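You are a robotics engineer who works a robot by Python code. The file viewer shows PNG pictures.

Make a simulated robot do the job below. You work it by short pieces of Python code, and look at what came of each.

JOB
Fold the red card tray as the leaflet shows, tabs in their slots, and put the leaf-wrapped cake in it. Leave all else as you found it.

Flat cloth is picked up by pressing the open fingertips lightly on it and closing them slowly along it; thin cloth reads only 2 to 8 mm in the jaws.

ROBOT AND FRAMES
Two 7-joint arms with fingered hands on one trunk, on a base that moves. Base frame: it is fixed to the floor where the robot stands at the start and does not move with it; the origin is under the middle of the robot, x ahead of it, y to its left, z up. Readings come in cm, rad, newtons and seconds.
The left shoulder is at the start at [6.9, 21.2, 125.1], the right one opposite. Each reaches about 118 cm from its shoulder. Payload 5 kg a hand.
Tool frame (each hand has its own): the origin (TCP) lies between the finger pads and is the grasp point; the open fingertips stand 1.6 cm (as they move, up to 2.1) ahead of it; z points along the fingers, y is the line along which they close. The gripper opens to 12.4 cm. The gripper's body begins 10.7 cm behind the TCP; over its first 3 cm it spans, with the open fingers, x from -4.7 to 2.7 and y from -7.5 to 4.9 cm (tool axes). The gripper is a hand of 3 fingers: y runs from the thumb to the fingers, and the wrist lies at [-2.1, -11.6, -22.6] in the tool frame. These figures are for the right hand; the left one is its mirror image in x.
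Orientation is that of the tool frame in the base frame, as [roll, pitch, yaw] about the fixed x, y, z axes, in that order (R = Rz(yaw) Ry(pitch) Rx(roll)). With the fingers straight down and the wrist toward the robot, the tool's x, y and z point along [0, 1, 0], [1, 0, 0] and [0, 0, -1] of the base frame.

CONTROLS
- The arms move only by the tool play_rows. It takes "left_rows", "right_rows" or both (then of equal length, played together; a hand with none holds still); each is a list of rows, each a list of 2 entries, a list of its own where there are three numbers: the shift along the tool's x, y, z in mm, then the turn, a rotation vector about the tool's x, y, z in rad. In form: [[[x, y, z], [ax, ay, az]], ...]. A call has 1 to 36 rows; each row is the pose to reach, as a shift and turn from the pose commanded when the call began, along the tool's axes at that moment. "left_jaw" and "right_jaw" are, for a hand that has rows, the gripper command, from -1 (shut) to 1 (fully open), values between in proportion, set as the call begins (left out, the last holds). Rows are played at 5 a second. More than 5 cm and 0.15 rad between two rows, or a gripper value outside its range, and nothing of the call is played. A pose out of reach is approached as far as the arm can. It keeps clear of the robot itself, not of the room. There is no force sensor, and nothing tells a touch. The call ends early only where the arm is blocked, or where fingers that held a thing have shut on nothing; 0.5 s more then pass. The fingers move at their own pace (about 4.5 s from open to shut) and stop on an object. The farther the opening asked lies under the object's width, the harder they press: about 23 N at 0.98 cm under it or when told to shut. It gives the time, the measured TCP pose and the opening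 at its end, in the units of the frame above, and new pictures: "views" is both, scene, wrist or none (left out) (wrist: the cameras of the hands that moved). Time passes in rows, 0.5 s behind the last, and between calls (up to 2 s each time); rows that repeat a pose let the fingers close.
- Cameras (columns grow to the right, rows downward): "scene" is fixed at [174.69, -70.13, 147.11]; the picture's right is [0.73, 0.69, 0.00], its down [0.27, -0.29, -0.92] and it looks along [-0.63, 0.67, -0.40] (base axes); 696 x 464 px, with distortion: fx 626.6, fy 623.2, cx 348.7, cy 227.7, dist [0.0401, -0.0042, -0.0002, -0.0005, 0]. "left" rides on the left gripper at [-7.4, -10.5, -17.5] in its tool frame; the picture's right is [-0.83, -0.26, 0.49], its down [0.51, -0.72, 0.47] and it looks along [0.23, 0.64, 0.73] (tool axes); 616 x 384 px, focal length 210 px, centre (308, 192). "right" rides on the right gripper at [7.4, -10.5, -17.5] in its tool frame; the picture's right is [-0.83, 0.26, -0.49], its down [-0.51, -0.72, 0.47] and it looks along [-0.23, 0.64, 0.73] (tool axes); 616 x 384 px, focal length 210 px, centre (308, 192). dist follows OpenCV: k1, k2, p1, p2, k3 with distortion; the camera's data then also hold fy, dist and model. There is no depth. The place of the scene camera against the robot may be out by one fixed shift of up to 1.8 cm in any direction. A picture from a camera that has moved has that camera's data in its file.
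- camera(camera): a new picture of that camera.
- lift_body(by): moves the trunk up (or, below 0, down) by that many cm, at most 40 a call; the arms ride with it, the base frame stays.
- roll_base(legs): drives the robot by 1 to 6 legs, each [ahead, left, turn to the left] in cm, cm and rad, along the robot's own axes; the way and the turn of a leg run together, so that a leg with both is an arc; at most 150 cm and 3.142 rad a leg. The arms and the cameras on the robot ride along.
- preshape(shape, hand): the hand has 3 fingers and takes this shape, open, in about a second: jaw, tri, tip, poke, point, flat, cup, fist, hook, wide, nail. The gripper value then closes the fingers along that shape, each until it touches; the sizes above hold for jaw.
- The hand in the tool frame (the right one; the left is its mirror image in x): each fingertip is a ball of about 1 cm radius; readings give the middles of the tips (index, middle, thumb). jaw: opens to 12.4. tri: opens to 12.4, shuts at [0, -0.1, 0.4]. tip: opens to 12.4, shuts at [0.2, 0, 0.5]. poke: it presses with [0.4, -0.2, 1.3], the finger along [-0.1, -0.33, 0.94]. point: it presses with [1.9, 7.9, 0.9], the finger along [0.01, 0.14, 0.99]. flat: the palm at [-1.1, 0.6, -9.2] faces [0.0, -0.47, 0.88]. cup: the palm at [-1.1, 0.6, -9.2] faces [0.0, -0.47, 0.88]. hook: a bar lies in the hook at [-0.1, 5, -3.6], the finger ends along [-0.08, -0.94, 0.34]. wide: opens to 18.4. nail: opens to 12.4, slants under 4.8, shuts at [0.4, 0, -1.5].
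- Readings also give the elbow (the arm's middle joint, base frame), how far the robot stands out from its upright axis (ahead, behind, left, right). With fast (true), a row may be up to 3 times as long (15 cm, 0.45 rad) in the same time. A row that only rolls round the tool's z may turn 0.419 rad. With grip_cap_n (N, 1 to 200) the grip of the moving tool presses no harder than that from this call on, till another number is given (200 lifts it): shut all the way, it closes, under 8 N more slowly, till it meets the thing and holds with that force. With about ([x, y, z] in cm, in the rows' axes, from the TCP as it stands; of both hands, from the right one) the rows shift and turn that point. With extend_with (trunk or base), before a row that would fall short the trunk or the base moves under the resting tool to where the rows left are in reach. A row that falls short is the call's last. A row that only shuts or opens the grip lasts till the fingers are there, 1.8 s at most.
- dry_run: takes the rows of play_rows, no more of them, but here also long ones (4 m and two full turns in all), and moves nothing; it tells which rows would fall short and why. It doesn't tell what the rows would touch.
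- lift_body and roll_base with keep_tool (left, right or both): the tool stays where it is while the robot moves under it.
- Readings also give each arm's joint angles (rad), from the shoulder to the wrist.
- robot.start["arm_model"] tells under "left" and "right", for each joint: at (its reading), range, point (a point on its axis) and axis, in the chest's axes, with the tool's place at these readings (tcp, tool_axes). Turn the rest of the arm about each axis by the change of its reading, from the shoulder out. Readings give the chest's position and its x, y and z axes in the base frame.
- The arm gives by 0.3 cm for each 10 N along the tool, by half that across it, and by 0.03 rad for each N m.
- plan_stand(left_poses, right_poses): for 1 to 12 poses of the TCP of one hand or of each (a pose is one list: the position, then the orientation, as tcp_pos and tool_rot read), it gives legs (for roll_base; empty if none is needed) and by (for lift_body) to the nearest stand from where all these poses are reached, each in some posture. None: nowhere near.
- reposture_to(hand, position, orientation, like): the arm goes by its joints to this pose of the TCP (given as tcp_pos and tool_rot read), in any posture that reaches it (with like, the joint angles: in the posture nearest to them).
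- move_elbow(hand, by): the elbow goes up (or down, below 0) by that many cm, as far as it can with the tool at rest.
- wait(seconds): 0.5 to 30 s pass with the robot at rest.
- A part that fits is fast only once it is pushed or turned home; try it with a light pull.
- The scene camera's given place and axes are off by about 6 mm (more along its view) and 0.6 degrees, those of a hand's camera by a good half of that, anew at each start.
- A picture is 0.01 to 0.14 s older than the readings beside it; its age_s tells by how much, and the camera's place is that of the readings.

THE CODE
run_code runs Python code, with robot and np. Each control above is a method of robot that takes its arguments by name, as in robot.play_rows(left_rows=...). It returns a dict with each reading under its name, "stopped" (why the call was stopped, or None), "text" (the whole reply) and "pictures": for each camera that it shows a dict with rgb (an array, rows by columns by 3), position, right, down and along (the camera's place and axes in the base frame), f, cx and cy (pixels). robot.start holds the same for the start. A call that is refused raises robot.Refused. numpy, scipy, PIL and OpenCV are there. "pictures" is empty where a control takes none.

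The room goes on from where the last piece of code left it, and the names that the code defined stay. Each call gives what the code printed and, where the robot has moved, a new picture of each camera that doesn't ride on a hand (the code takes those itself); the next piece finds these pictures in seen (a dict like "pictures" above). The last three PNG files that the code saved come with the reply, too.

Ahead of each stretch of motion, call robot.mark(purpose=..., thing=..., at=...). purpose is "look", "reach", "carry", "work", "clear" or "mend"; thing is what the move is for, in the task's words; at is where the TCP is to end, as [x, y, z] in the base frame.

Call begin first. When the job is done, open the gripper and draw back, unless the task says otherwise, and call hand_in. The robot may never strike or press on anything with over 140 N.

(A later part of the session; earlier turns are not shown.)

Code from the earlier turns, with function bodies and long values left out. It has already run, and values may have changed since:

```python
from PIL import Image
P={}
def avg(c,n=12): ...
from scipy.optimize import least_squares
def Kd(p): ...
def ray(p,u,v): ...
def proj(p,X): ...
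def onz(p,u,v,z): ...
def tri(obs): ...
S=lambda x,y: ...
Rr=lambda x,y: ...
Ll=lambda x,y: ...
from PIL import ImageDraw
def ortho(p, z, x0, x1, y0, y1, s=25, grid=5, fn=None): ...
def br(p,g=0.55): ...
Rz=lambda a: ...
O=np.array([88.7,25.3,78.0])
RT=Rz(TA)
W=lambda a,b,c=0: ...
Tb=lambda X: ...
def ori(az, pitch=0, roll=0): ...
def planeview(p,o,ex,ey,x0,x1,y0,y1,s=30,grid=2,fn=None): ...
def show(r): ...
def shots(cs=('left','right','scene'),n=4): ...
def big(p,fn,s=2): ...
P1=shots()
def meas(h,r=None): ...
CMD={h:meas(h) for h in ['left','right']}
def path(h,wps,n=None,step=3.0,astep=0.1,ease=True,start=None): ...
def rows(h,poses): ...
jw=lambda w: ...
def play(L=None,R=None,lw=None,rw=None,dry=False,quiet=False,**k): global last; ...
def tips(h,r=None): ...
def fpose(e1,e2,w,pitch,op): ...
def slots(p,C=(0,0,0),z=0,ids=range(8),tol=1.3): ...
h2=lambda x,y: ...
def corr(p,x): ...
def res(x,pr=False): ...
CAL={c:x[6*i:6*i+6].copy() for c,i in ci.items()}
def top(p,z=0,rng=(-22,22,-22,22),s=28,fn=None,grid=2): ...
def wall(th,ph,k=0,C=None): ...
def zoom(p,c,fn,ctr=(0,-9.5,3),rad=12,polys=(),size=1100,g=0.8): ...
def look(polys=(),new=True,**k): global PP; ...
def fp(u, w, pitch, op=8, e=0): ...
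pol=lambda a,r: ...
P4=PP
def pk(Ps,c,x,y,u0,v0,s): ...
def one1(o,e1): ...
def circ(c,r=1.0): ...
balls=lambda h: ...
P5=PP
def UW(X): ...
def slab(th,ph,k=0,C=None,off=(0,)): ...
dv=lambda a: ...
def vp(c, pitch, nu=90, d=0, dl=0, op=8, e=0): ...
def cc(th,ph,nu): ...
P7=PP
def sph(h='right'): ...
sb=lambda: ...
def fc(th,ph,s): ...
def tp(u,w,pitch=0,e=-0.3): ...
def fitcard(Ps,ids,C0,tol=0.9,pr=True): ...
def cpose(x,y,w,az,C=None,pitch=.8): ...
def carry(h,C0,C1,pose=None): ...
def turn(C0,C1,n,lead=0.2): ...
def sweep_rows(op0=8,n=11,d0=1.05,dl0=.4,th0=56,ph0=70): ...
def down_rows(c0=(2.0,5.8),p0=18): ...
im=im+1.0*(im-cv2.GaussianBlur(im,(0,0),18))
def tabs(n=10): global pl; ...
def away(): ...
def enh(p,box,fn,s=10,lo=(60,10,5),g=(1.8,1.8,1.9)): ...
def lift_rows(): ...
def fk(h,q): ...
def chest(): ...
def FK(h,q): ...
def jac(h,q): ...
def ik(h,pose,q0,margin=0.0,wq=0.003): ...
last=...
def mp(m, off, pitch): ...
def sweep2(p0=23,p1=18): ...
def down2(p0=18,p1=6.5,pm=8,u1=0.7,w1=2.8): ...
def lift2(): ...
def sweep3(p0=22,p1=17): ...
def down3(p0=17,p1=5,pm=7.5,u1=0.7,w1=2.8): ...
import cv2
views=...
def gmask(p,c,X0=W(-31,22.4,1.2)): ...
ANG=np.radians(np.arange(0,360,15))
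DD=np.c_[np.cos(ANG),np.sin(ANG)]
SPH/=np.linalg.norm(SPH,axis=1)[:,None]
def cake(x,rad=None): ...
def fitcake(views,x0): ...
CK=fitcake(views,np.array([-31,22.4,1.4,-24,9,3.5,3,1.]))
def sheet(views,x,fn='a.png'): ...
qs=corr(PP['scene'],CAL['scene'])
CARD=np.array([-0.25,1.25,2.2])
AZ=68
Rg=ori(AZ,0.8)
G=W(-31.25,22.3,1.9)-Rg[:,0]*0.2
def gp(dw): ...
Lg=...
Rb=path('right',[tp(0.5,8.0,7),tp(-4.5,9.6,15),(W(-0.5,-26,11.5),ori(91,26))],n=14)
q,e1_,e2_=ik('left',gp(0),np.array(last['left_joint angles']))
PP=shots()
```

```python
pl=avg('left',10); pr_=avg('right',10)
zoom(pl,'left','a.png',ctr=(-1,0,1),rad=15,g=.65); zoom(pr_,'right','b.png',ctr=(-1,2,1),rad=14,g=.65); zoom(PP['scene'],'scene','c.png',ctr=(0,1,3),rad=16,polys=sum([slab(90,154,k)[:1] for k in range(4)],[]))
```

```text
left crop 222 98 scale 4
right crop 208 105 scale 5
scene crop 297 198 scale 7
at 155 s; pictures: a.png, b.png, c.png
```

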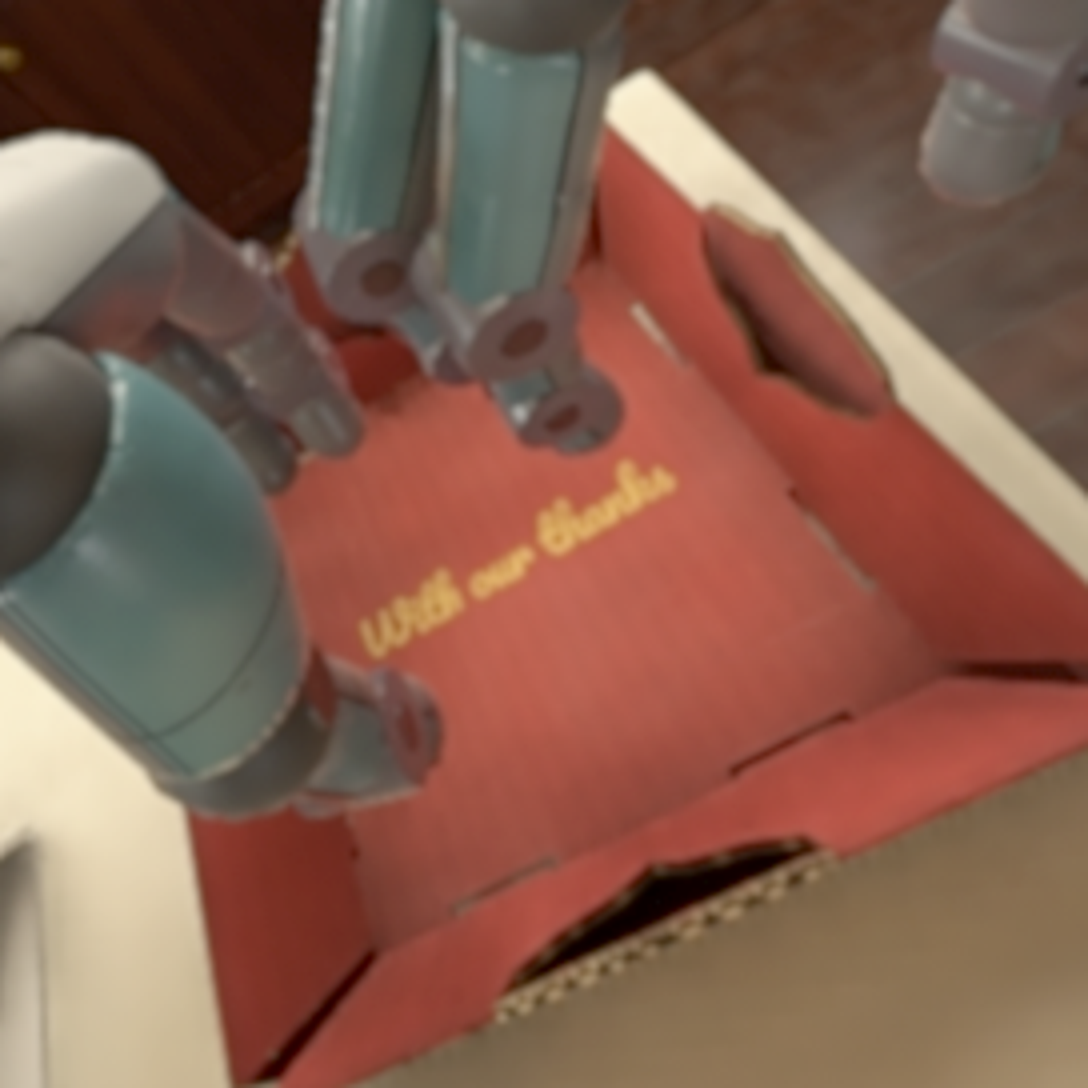

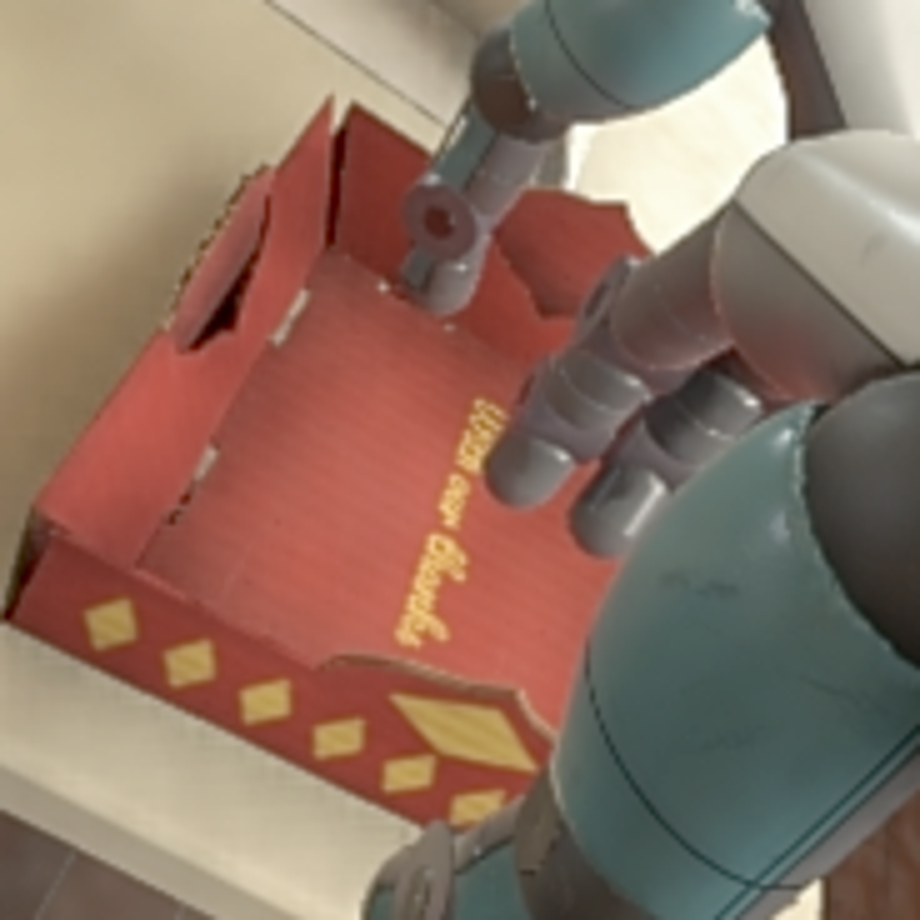

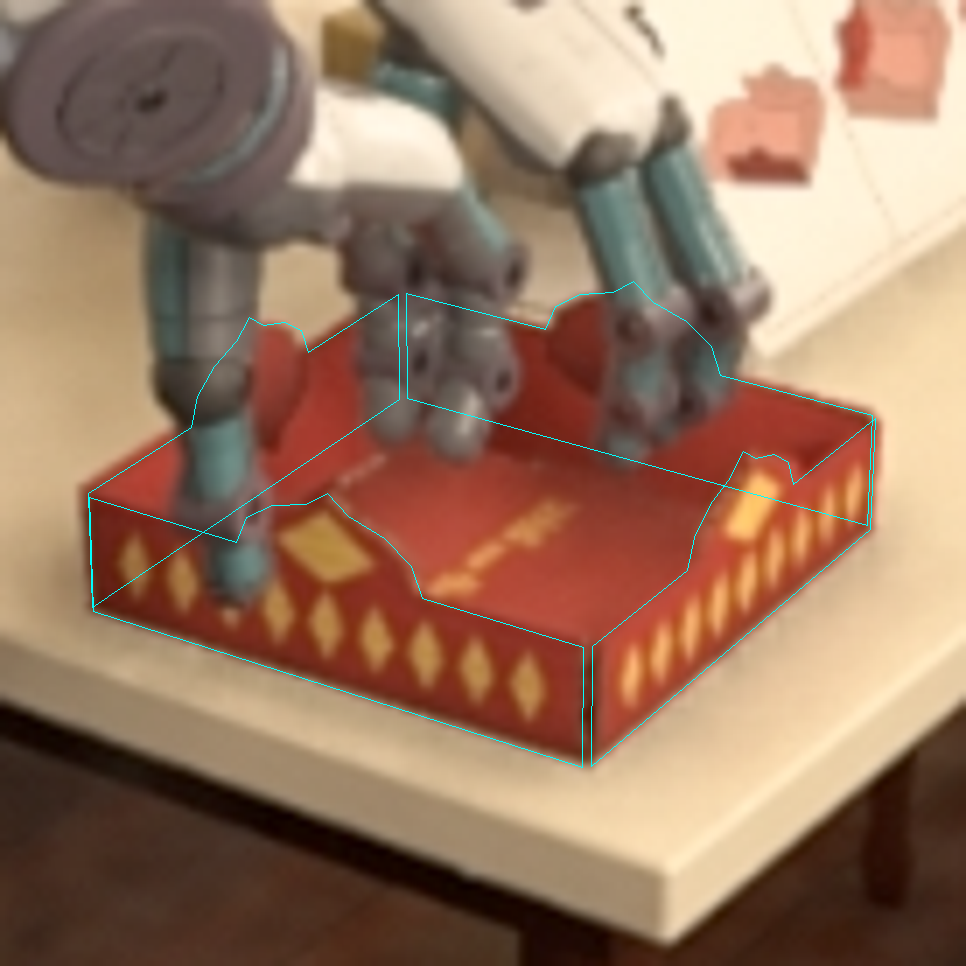

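```python
Lg=path('left',[(W(-1.0,4.2,7.8),ori(0,.8)),(W(-3.7,4.2,9.8),ori(3,.8)),(W(-13,5,10.2),ori(17,.8)),(W(-25,10.5,9.8),ori(44,.8)),(W(-30.3,19.5,8.2),ori(64,.8)),gp(3.2),gp(0.05)],n=23)
Rb=path('right',[tp(0.1,8.6,7.5),tp(-4.5,9.9,15),(W(-0.5,-26,11.5),ori(91,26))],n=12)
r=play(L=Lg,R=Rb,dry=True)
if 'every row is in reach' in r['text']:
    robot.mark(purpose='reach',thing='leaf-wrapped cake',at=G.tolist())
    r=play(L=Lg,R=Rb)
PP=shots()
zoom(PP['scene'],'scene','c.png',ctr=(-16,12,3),rad=27)
q=corr(PP['left'],CAL['left']); im=Image.fromarray(PP['left']['rgb']).resize((1232,768),Image.BICUBIC)
h=cv2.convexHull(((proj(q,cake(CK))+.5)*2).astype(np.float32))[:,0]; ImageDraw.Draw(im).line([tuple(a) for a in np.r_[h,h[:1]]],fill=(255,0,255)); im.save('a.png')
```

```text
every row is in reach
left fingertips at the last pose, as now bent (base frame): [[56.7, 47.1, 79.5], [54.5, 47.8, 79.5], [53.9, 39.3, 79.5]]
right fingertips at the last pose, as now bent (base frame): [[89.9, 3.9, 91.3], [92.4, 4.2, 91.3], [92.1, -4.9, 87.1]]
stopped None t 160.7
left T [-31.16  22.23   1.93] err [-0.09  0.   -0.02] aerr [ 0.1  0.3 -0.3] w 6.1 elb [-80.94   3.61  28.09] q [0.56, 0.897, -0.627, 1.798, 0.305, -1.237, 1.171] 
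   tips [[-0.85, 4.04, 0.5], [1.5, 4.11, 0.51], [0.0, -4.24, 0.45]] T [[-28.84, 25.65, 1.48], [-30.99, 26.61, 1.48], [-32.77, 18.31, 1.43]]
right T [ -0.6  -26.07  11.8 ] err [-0.1  -0.07  0.3 ] aerr [-0.  -0.   0.1] w 8.08 elb [  3.5  -82.47  52.8 ] q [1.703, 1.112, -2.168, 2.0, 1.922, 0.157, -0.668] 
   tips [[0.85, 4.89, 0.51], [-1.58, 4.87, 0.52], [-0.02, -5.08, 0.38]] T [[-1.54, -21.46, 13.48], [0.89, -21.43, 13.47], [-0.49, -30.46, 9.23]]
scene crop 234 131 scale 5
at 161 s; pictures: scene, c.png, a.png
```

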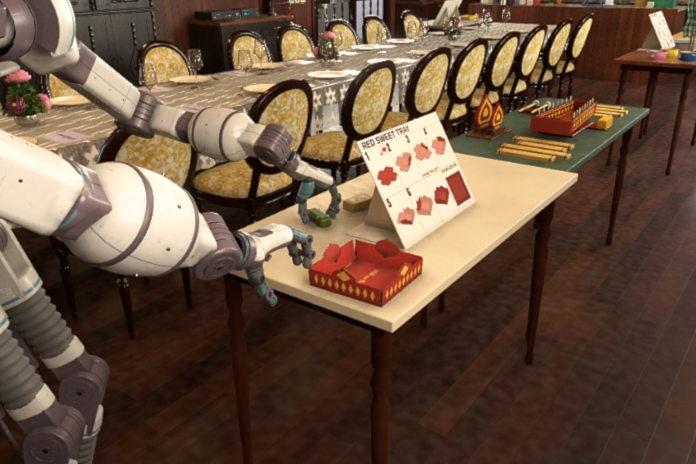

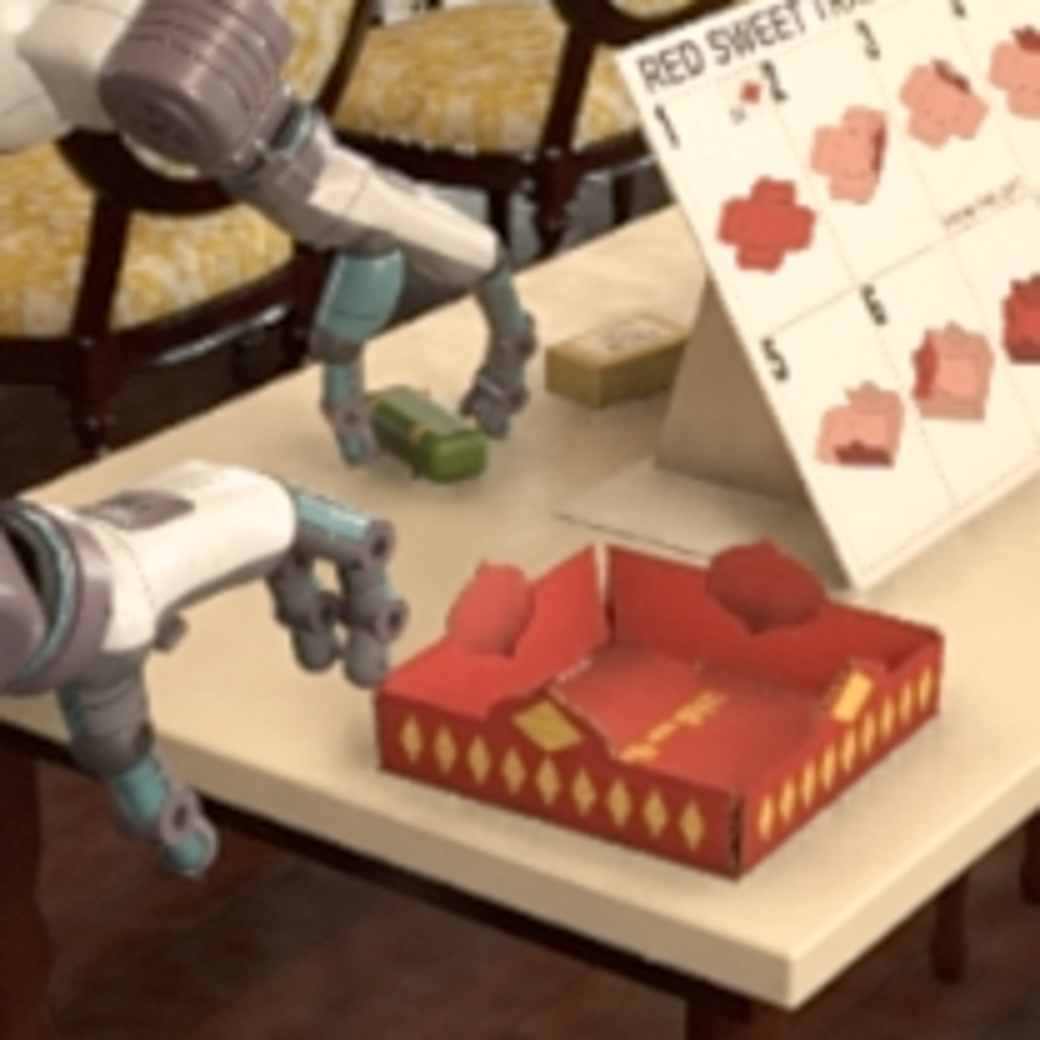

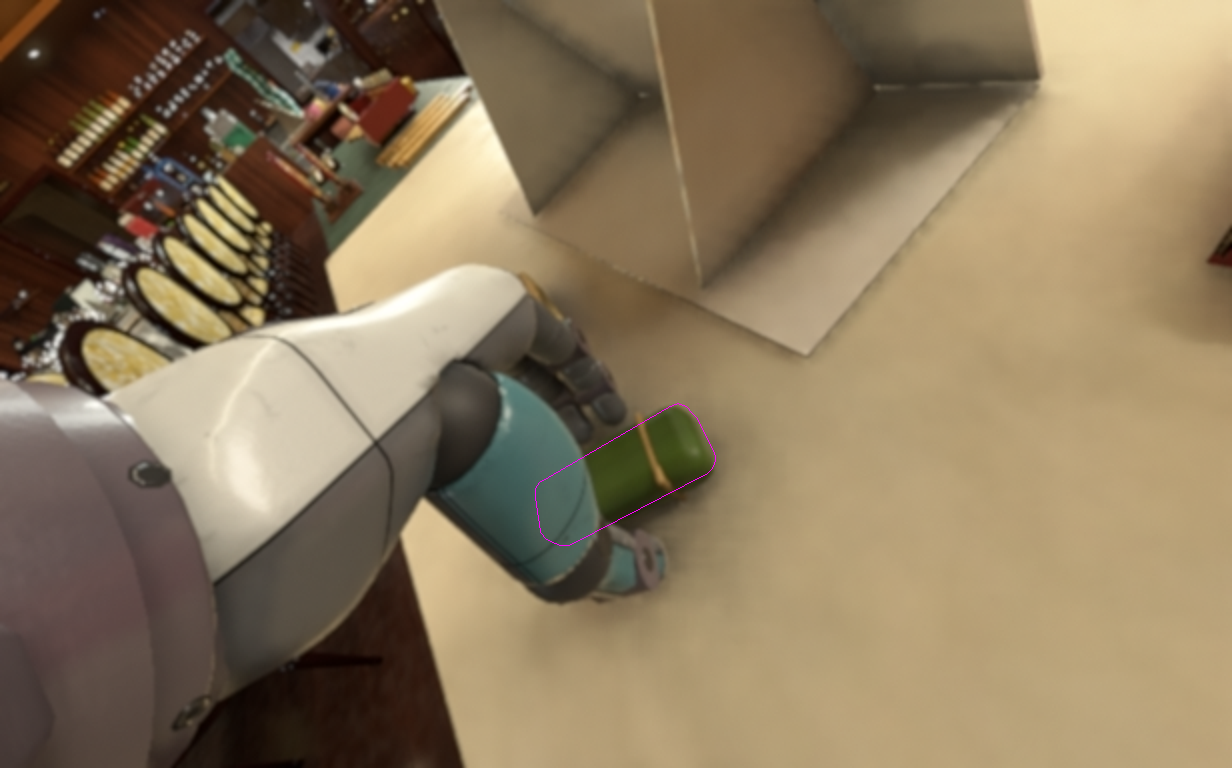

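```python
r=play(L=[CMD['left']],lw=0,grip_cap_n=8)
Rf=ori(92,.8); F=W(CARD[0],CARD[1],2.18)-Rf[:,0]*0.2
Lc=path('left',[gp(3.5),(W(-29.5,17,9.8),ori(69,.8)),(W(-22,8.5,11.2),ori(75,.8)),(W(-10,3,11.3),ori(85,.8)),(W(-1.8,1.4,9.8),ori(91,.8)),(F+[0,0,3.5],Rf),(F+[0,0,1.0],Rf)],n=22)
Lc+=[(F+[0,0,d],Rf) for d in (0.5,0.18,0)]
r=play(L=Lc,dry=True)
for p,R in Lc: print([Tb(p+R@np.array(x)).round(1) for x in ([0,0,0],[5,0,1.95],[-4.6,0,1.95])])
```

```text
stopped None t 162.7
left T [-31.16  22.24   1.91] err [-0.09  0.01 -0.04] aerr [ 0.1  0.3 -0.3] w 3.74 elb [-80.94   3.61  28.09] q [0.56, 0.897, -0.627, 1.798, 0.305, -1.237, 1.171] 
   tips [[-0.82, 2.68, 0.5], [1.58, 2.81, 0.57], [0.05, -2.92, 0.31]] T [[-29.38, 24.41, 1.44], [-31.55, 25.45, 1.38], [-32.31, 19.56, 1.56]]
right T [ -0.6  -26.06  11.79] err [-0.1  -0.06  0.29] aerr [-0.   0.1  0.2] w 8.08 elb [  3.5  -82.47  52.8 ] q [1.703, 1.112, -2.168, 2.0, 1.922, 0.157, -0.668] 
   tips [[0.85, 4.89, 0.51], [-1.58, 4.87, 0.52], [-0.02, -5.08, 0.38]] T [[-1.54, -21.45, 13.48], [0.89, -21.42, 13.45], [-0.49, -30.45, 9.22]]
every row is in reach
left fingertips at the last pose, as now bent (base frame): [[88.7, 29.3, 79.7], [86.3, 29.0, 79.7], [88.8, 23.7, 79.8]]
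[array([-31.1,  22.2,   3.5]), array([-35.7,  24.1,   1.5]), array([-26.8,  20.5,   1.5])]
[array([-31.1,  22.2,   5.1]), array([-35.7,  24.1,   3.1]), array([-26.8,  20.5,   3.1])]
[array([-31. ,  21.8,   6.6]), array([-35.6,  23.7,   4.6]), array([-26.7,  20.1,   4.6])]
[array([-30.6,  20.2,   8.2]), array([-35.2,  22. ,   6.2]), array([-26.3,  18.5,   6.2])]
[array([-29.9,  18. ,   9.4]), array([-34.5,  19.8,   7.5]), array([-25.6,  16.3,   7.5])]
[array([-29. ,  16. ,  10.1]), array([-33.7,  17.8,   8.1]), array([-24.7,  14.5,   8.1])]
[array([-27.6,  14. ,  10.5]), array([-32.3,  15.6,   8.6]), array([-23.3,  12.5,   8.6])]
[array([-25.8,  11.8,  10.9]), array([-30.6,  13.4,   8.9]), array([-21.4,  10.5,   8.9])]
[array([-23.7,   9.8,  11.1]), array([-28.5,  11.2,   9.2]), array([-19.3,   8.6,   9.2])]
[array([-21.5,   8.2,  11.2]), array([-26.4,   9.5,   9.3]), array([-17.1,   7.1,   9.3])]
[array([-19.2,   6.8,  11.2]), array([-24.1,   7.9,   9.3]), array([-14.7,   5.8,   9.3])]
[array([-16.7,   5.4,  11.3]), array([-21.6,   6.4,   9.3]), array([-12.1,   4.6,   9.3])]
[array([-14. ,   4.3,  11.3]), array([-19. ,   5. ,   9.3]), array([-9.5,  3.7,  9.3])]
[array([-11.4,   3.4,  11.3]), array([-16.4,   3.9,   9.3]), array([-6.8,  2.9,  9.3])]
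[array([-8.8,  2.7, 11.3]), array([-13.8,   3.1,   9.3]), array([-4.2,  2.4,  9.3])]
[array([-6. ,  2.1, 11. ]), array([-11. ,   2.4,   9. ]), array([-1.4,  2. ,  9. ])]
[array([-3.5,  1.7, 10.5]), array([-8.5,  1.8,  8.5]), array([1.1, 1.7, 8.5])]
[array([-1.8,  1.4,  9.8]), array([-6.8,  1.3,  7.9]), array([2.8, 1.5, 7.9])]
[array([-0.7,  1.3,  8.3]), array([-5.7,  1.2,  6.4]), array([3.9, 1.4, 6.4])]
[array([-0.1,  1.3,  6.2]), array([-5.1,  1.1,  4.3]), array([4.5, 1.4, 4.3])]
[array([-0.1,  1.3,  4.6]), array([-5. ,  1.1,  2.7]), array([4.5, 1.4, 2.7])]
[array([-0.1,  1.3,  3.2]), array([-5. ,  1.1,  1.2]), array([4.5, 1.4, 1.2])]
[array([-0.1,  1.3,  2.7]), array([-5. ,  1.1,  0.7]), array([4.5, 1.4, 0.7])]
[array([-0.1,  1.3,  2.4]), array([-5. ,  1.1,  0.4]), array([4.5, 1.4, 0.4])]
[array([-0.1,  1.3,  2.2]), array([-5. ,  1.1,  0.2]), array([4.5, 1.4, 0.2])]
at 163 s; pictures: scene
```

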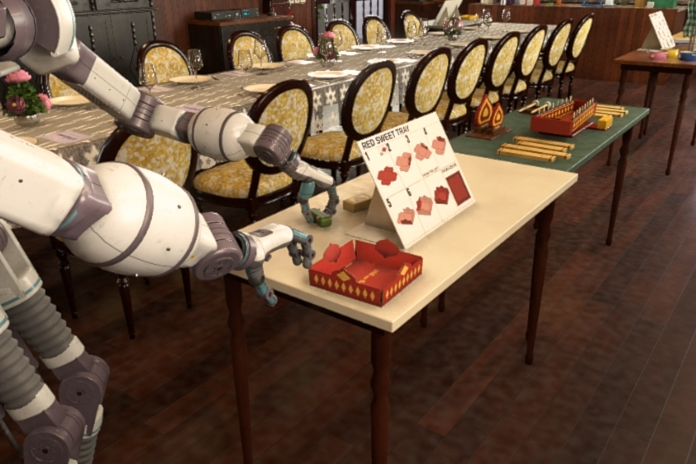

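```python
robot.mark(purpose='carry',thing='leaf-wrapped cake',at=F.tolist())
r=play(L=Lc)
CK2=CK.copy(); CK2[:4]=[CARD[0],CARD[1],CK[2]+0.25,2]
look(sum([slab(90,154,k)[:1] for k in range(4)],[]),ctr=(0,1,2),rad=16)
q=corr(PP['left'],CAL['left']); im=Image.fromarray(PP['left']['rgb']).resize((1232,768),Image.BICUBIC)
h=cv2.convexHull(((proj(q,cake(CK2))+.5)*2).astype(np.float32))[:,0]; ImageDraw.Draw(im).line([tuple(a) for a in np.r_[h,h[:1]]],fill=(255,0,255)); im.save('a.png')
```

```text
stopped None t 168.2
left T [-0.26  1.24  2.41] err [-0.21 -0.01  0.23] aerr [ 0.2 -0.1 -0.1] w 3.71 elb [-46.28  -8.67  21.7 ] q [0.922, 0.155, -0.873, 1.337, -0.066, -1.756, 1.593] 
   tips [[-0.82, 2.68, 0.5], [1.65, 2.74, 0.4], [-0.02, -2.86, 0.31]] T [[0.47, 3.96, 1.96], [-2.0, 3.93, 2.05], [-0.15, -1.61, 2.05]]
right T [ -0.52 -26.17  11.72] err [-0.02 -0.17  0.22] aerr [-0.  -0.1 -0.1] w 8.08 elb [  3.68 -82.38  52.74] q [1.698, 1.112, -2.166, 1.998, 1.918, 0.157, -0.665] 
   tips [[0.85, 4.89, 0.51], [-1.58, 4.87, 0.52], [-0.02, -5.08, 0.38]] T [[-1.45, -21.56, 13.4], [0.98, -21.54, 13.39], [-0.43, -30.56, 9.15]]
left crop 152 80 scale 3
right crop 224 124 scale 8
scene crop 298 203 scale 8
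at 168 s; pictures: scene, b.png, c.png, a.png
```

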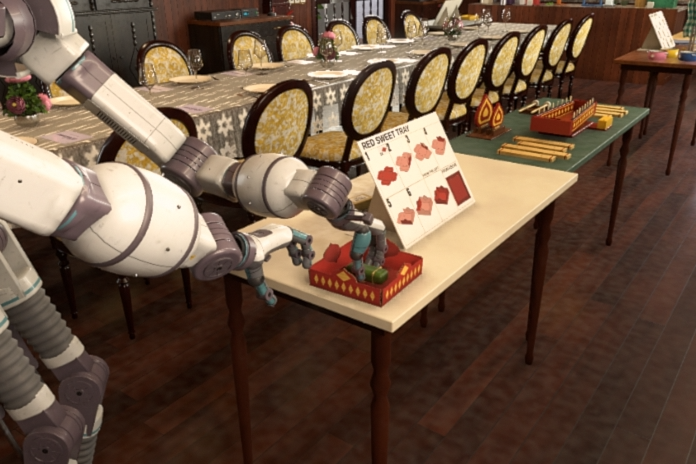

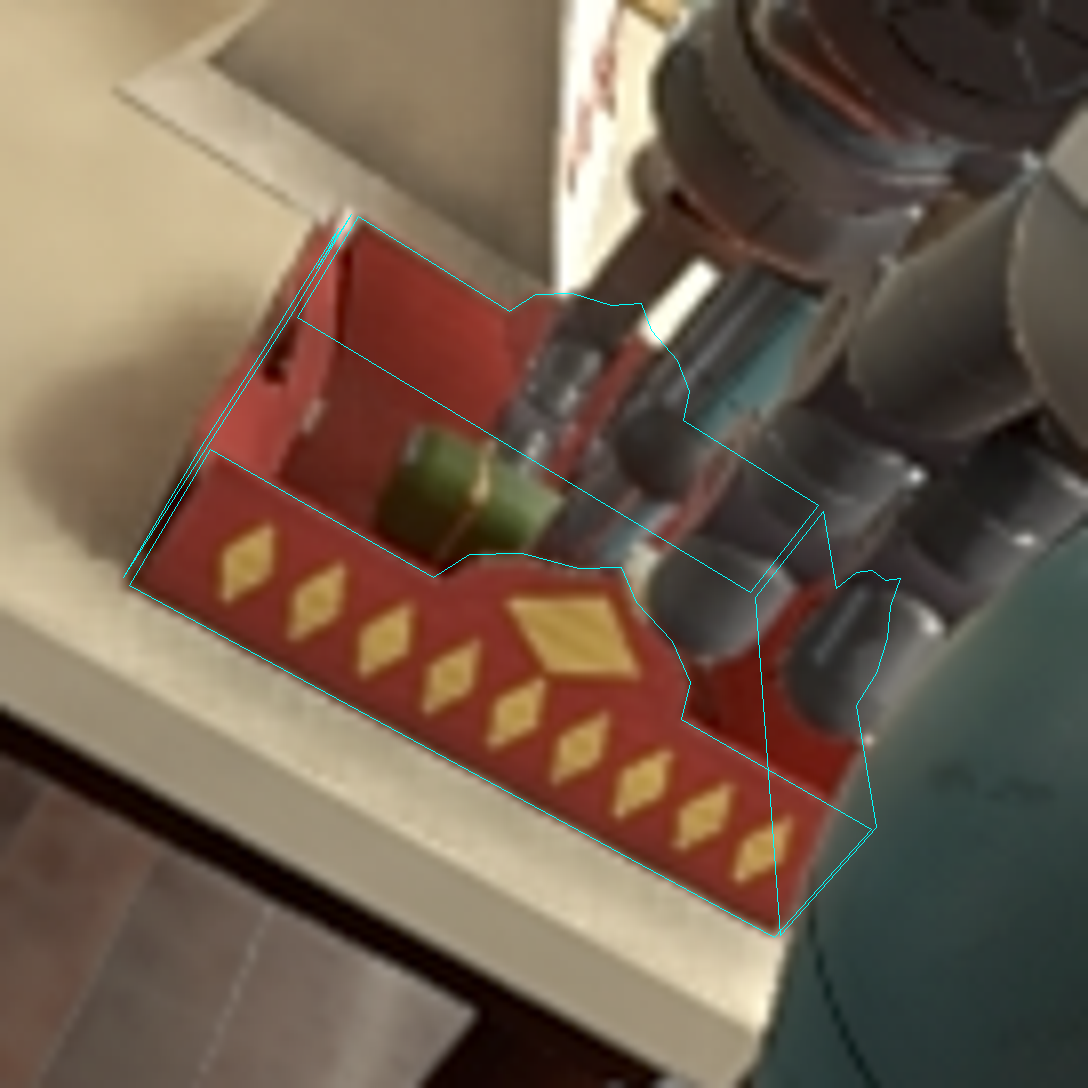

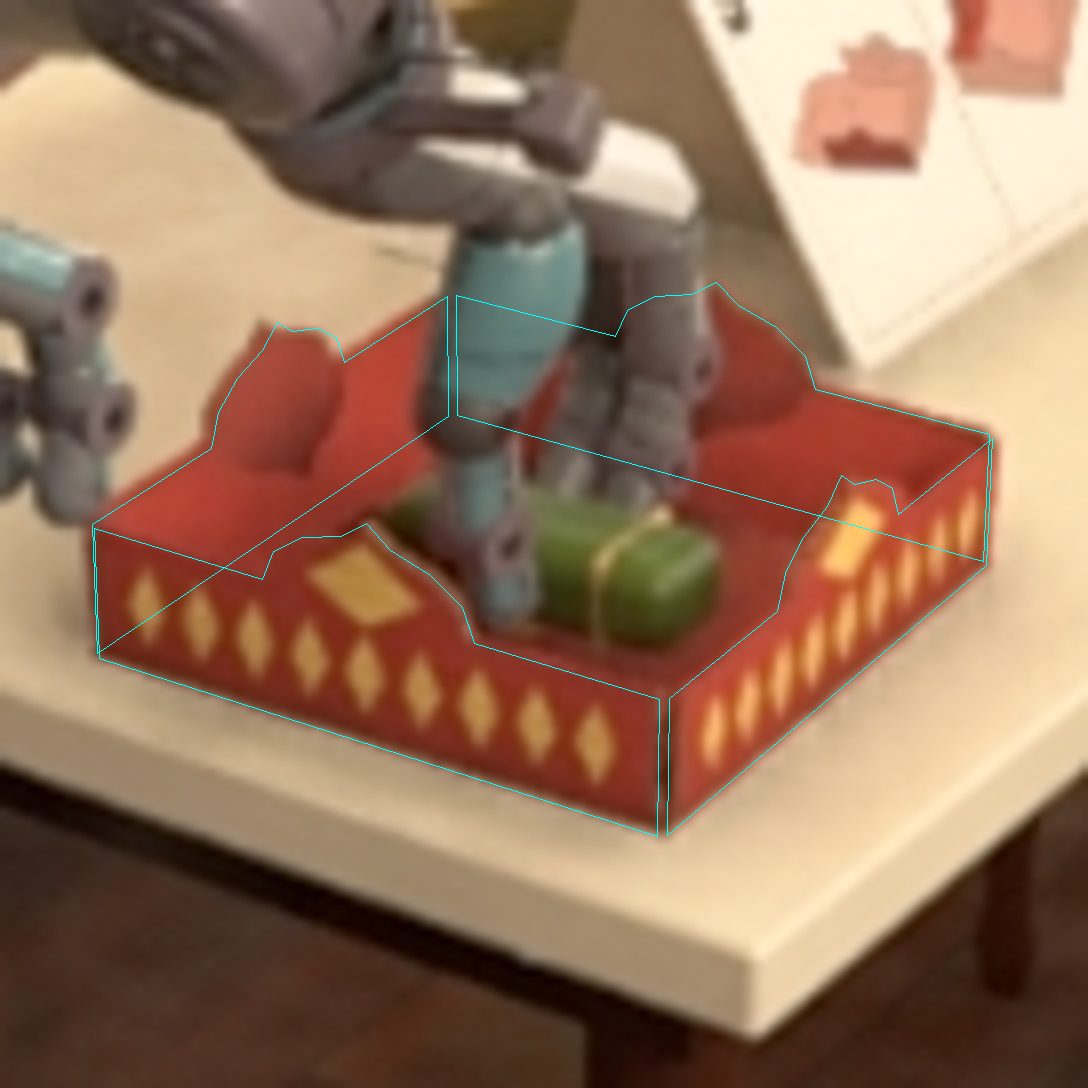

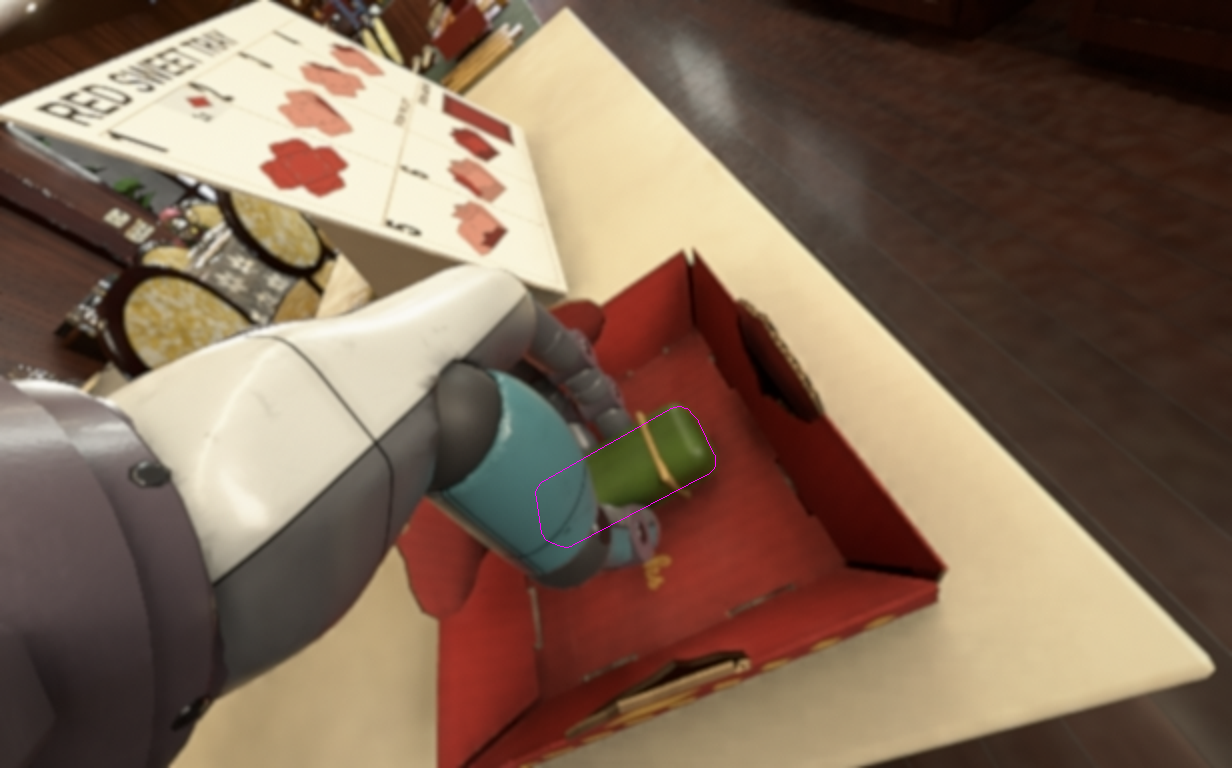

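```python
Lo=[(F+[0,0,-0.03],Rf),(F+[0,0,0.0],Rf),(F+[0,0,0.2],Rf)]
Lo+=path('left',[(F+[0,0,4.5],Rf),(W(-1.8,0.8,11.5),ori(89,.8)),(W(-9,-1.5,14.5),ori(78,.8)),(W(-20,-5,16),ori(62,.8))],n=14,start=Lo[-1])
r=play(L=Lo,dry=True)
if 'every row is in reach' in r['text']:
    robot.mark(purpose='clear',thing='leaf-wrapped cake',at=Lo[-1][0].tolist())
    r=play(L=Lo,lw=7.0)
PP=shots(n=8); ps=avg('scene',6)
zoom(ps,'scene','c.png',ctr=(0,1,2),rad=16)
zoom(PP['right'],'right','b.png',ctr=(0,1,2),rad=16,g=.65)
Image.fromarray(PP['left']['rgb']).resize((1232,768),Image.BICUBIC).save('a.png')
```

```text
every row is in reach
left fingertips at the last pose, as now bent (base frame): [[71.1, 20.0, 93.5], [68.9, 20.9, 93.6], [68.5, 15.1, 93.6]]
stopped None t 173.5
left T [-20.02  -5.19  15.94] err [-0.02 -0.19 -0.06] aerr [-0.  0. -0.] w 6.74 elb [-66.11   0.54  22.15] q [0.745, 0.585, -0.831, 2.208, 0.155, -1.874, 1.265] 
   tips [[-0.91, 4.39, 0.48], [1.53, 4.4, 0.41], [-0.01, -4.62, 0.37]] T [[-17.15, -1.73, 15.52], [-19.3, -0.58, 15.59], [-22.18, -9.27, 15.51]]
right T [ -0.53 -26.15  11.75] err [-0.03 -0.15  0.25] aerr [-0.  -0.2 -0.1] w 8.08 elb [  3.59 -82.35  52.47] q [1.7, 1.112, -2.168, 2.0, 1.918, 0.159, -0.667] 
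   tips [[0.85, 4.89, 0.51], [-1.58, 4.87, 0.52], [-0.02, -5.08, 0.38]] T [[-1.45, -21.54, 13.43], [0.98, -21.52, 13.42], [-0.43, -30.54, 9.18]]
scene crop 298 203 scale 8
right crop 223 124 scale 8
at 173 s; pictures: scene, c.png, b.png, a.png
```

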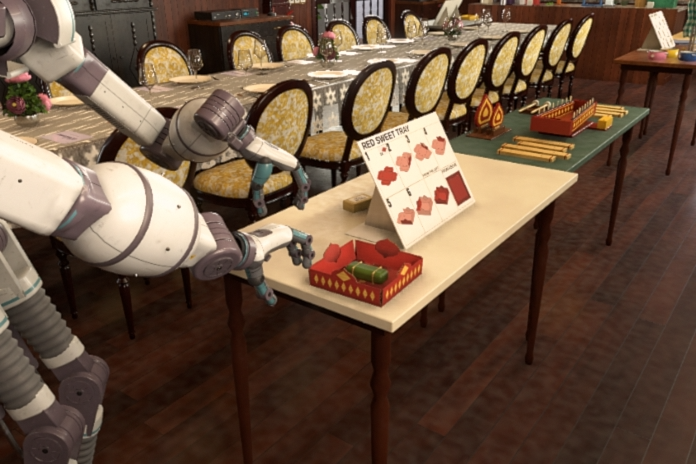

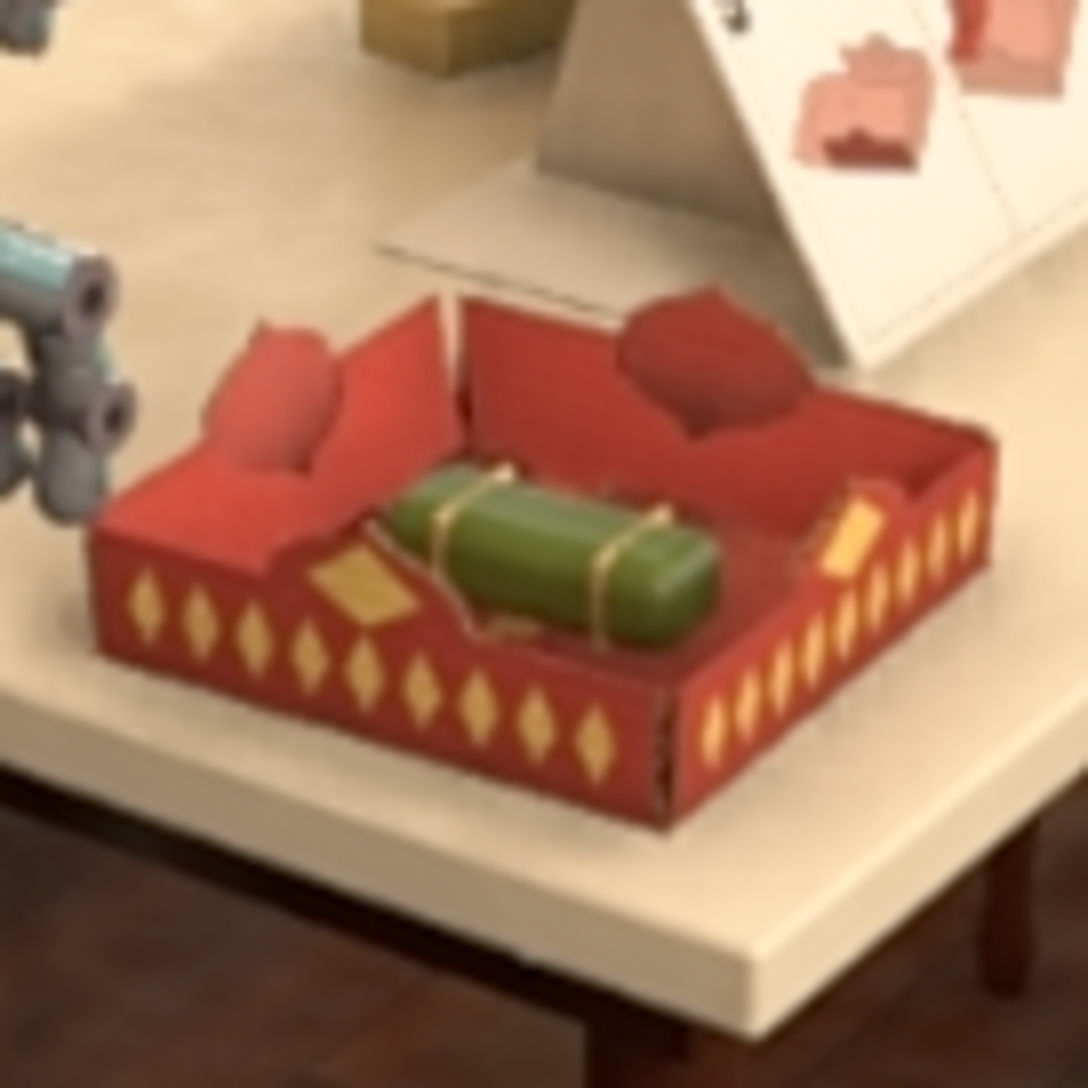

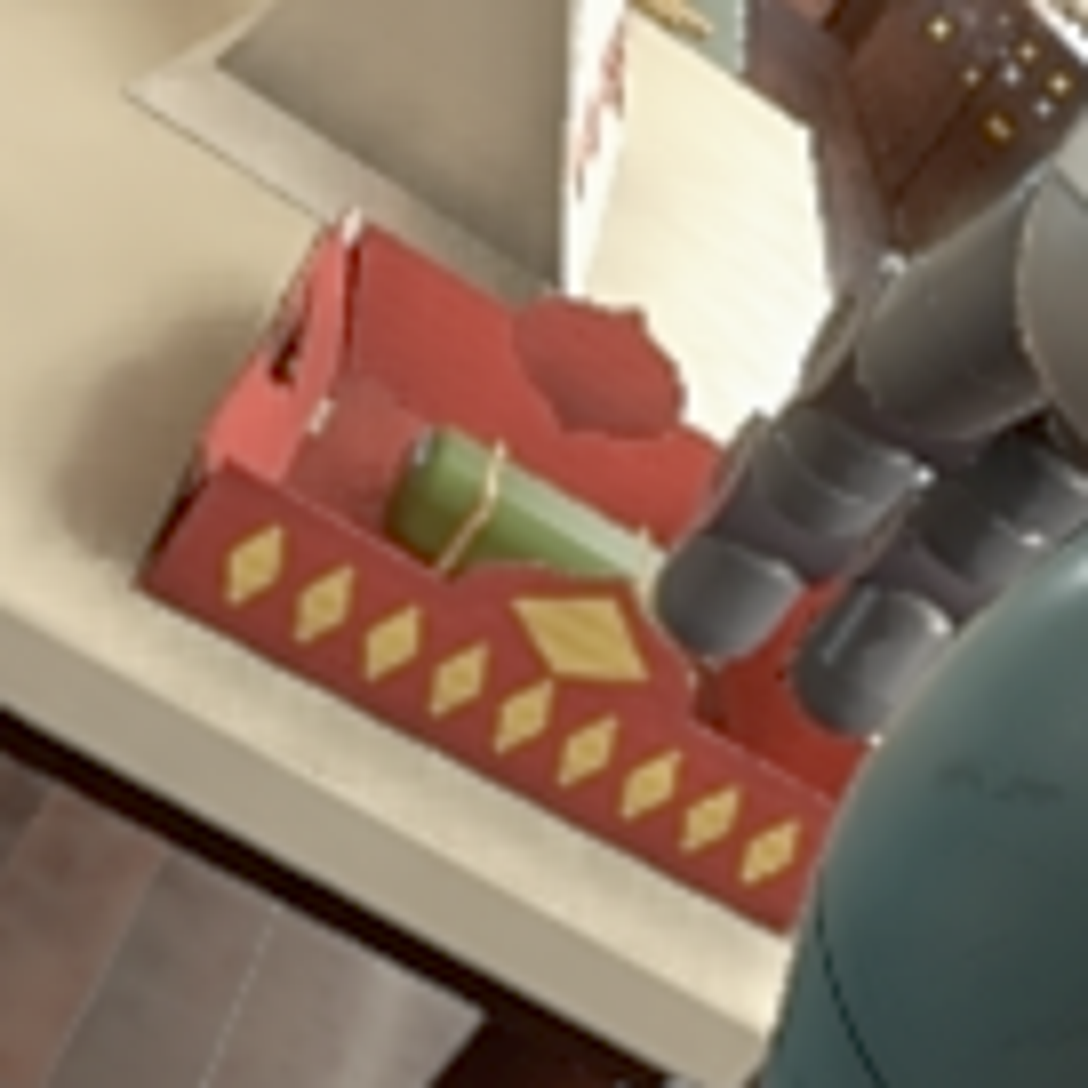

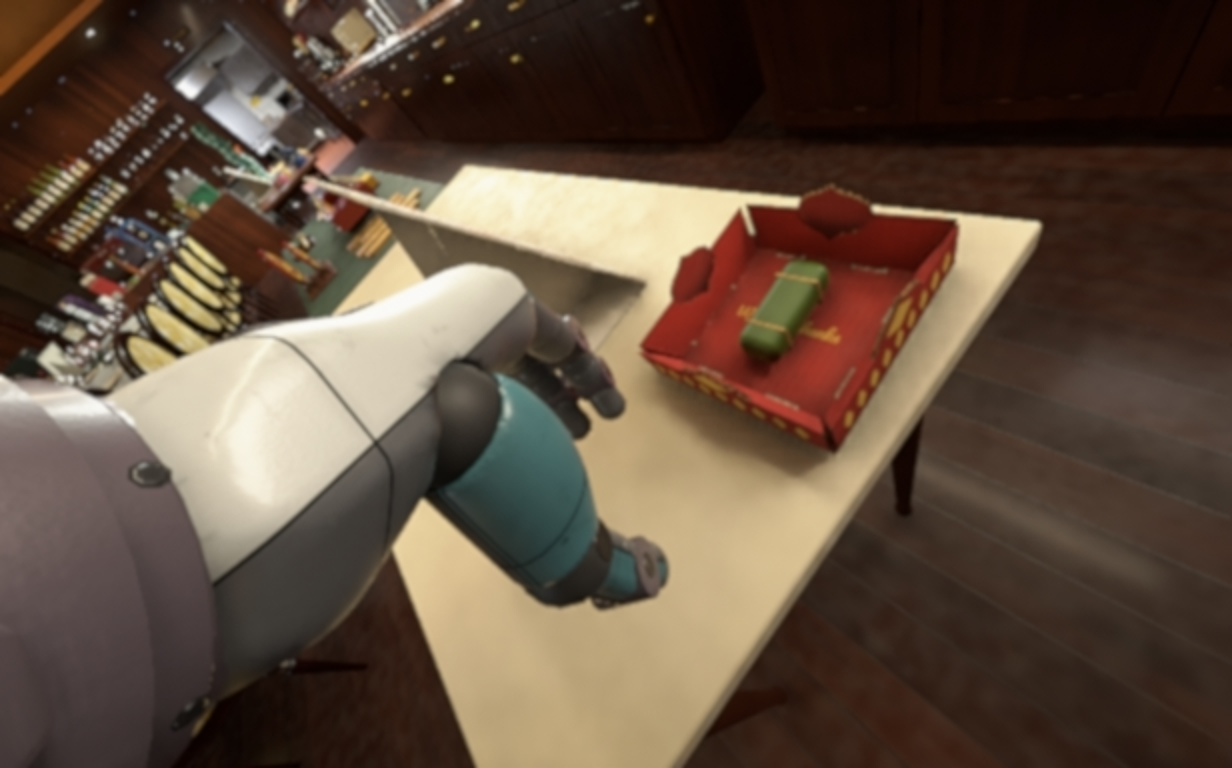

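```python
a=P['scene']['rgb']; b=avg('scene',4)['rgb']
S=Image.new('RGB',(1150,1300))
for i,x in enumerate((a,b)): S.paste(Image.fromarray(x).crop((190,80,650,340)).resize((1150,650),Image.BICUBIC),(0,650*i))
S.save('a.png')
zoom(avg('left',10),'left','b.png',ctr=(0,1,2),rad=22,g=.7)
```

```text
left crop 270 30 scale 4
at 173 s; pictures: a.png, b.png
```

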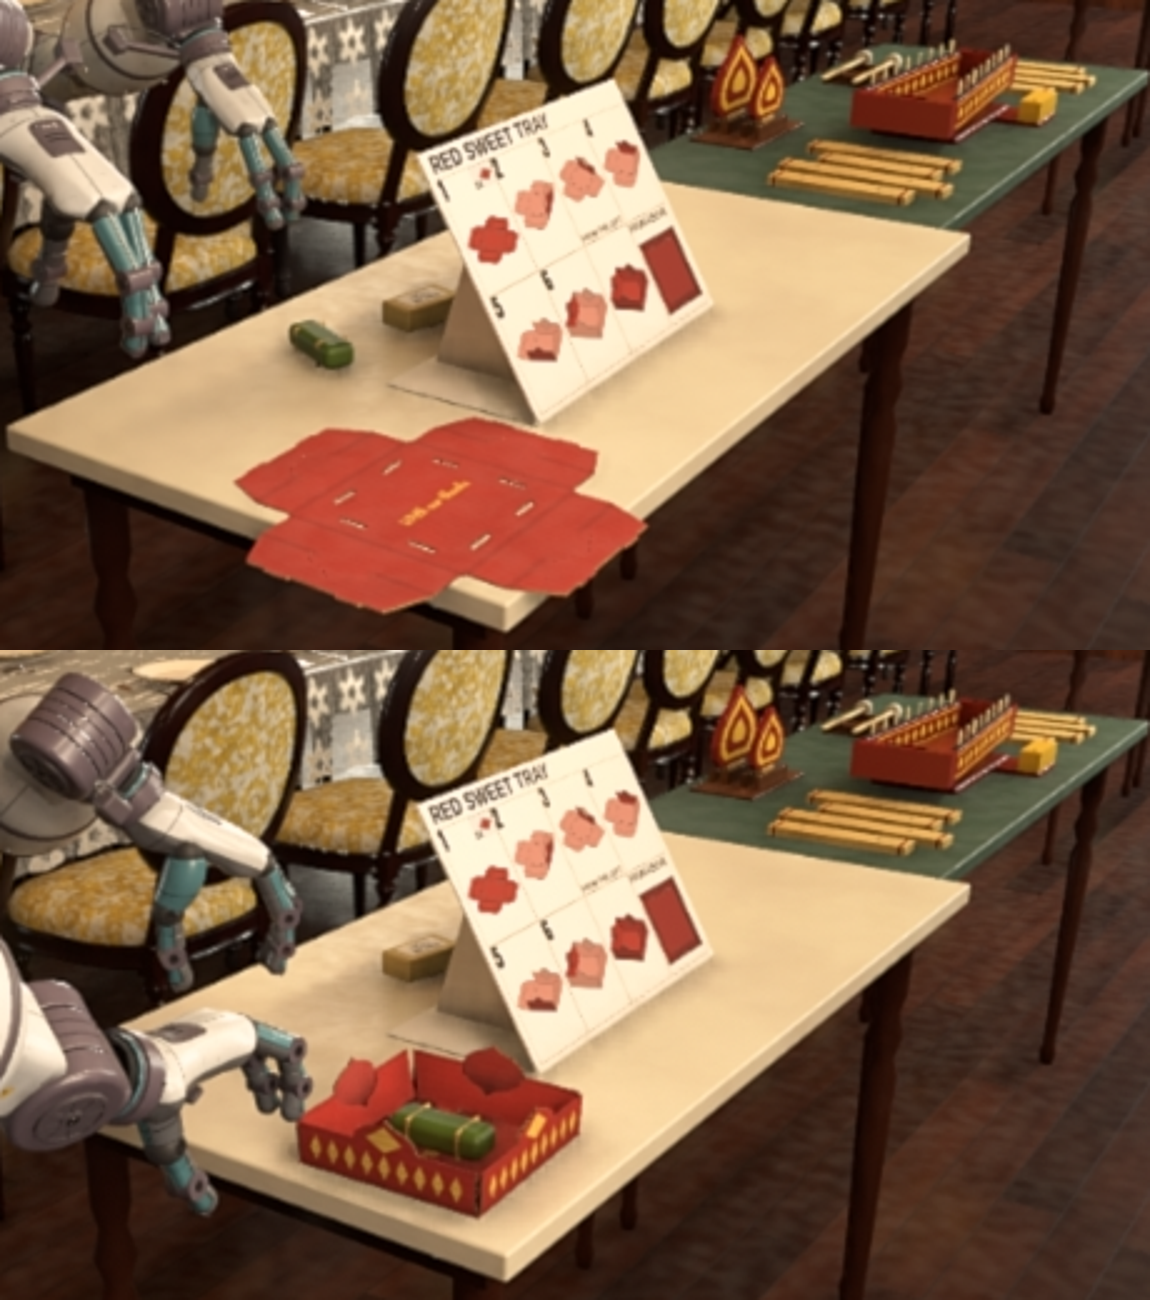

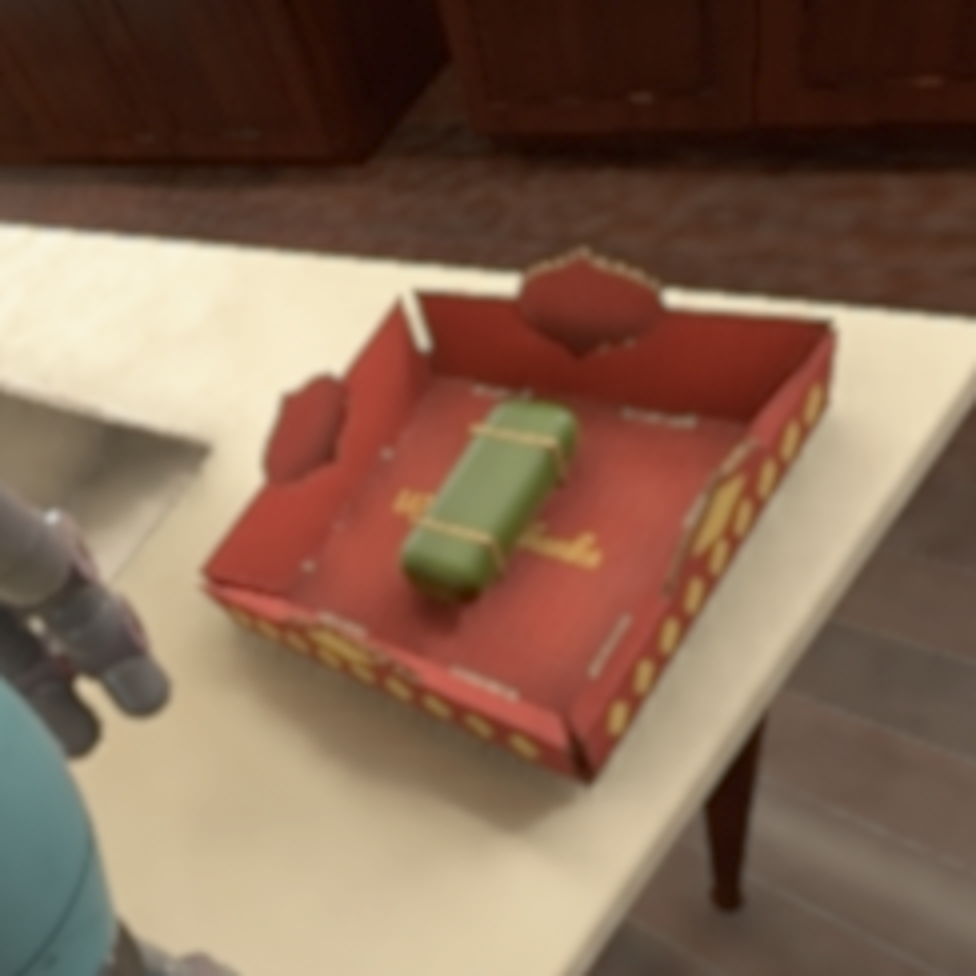

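Request:
hand_in()

```text
Handed in.
```

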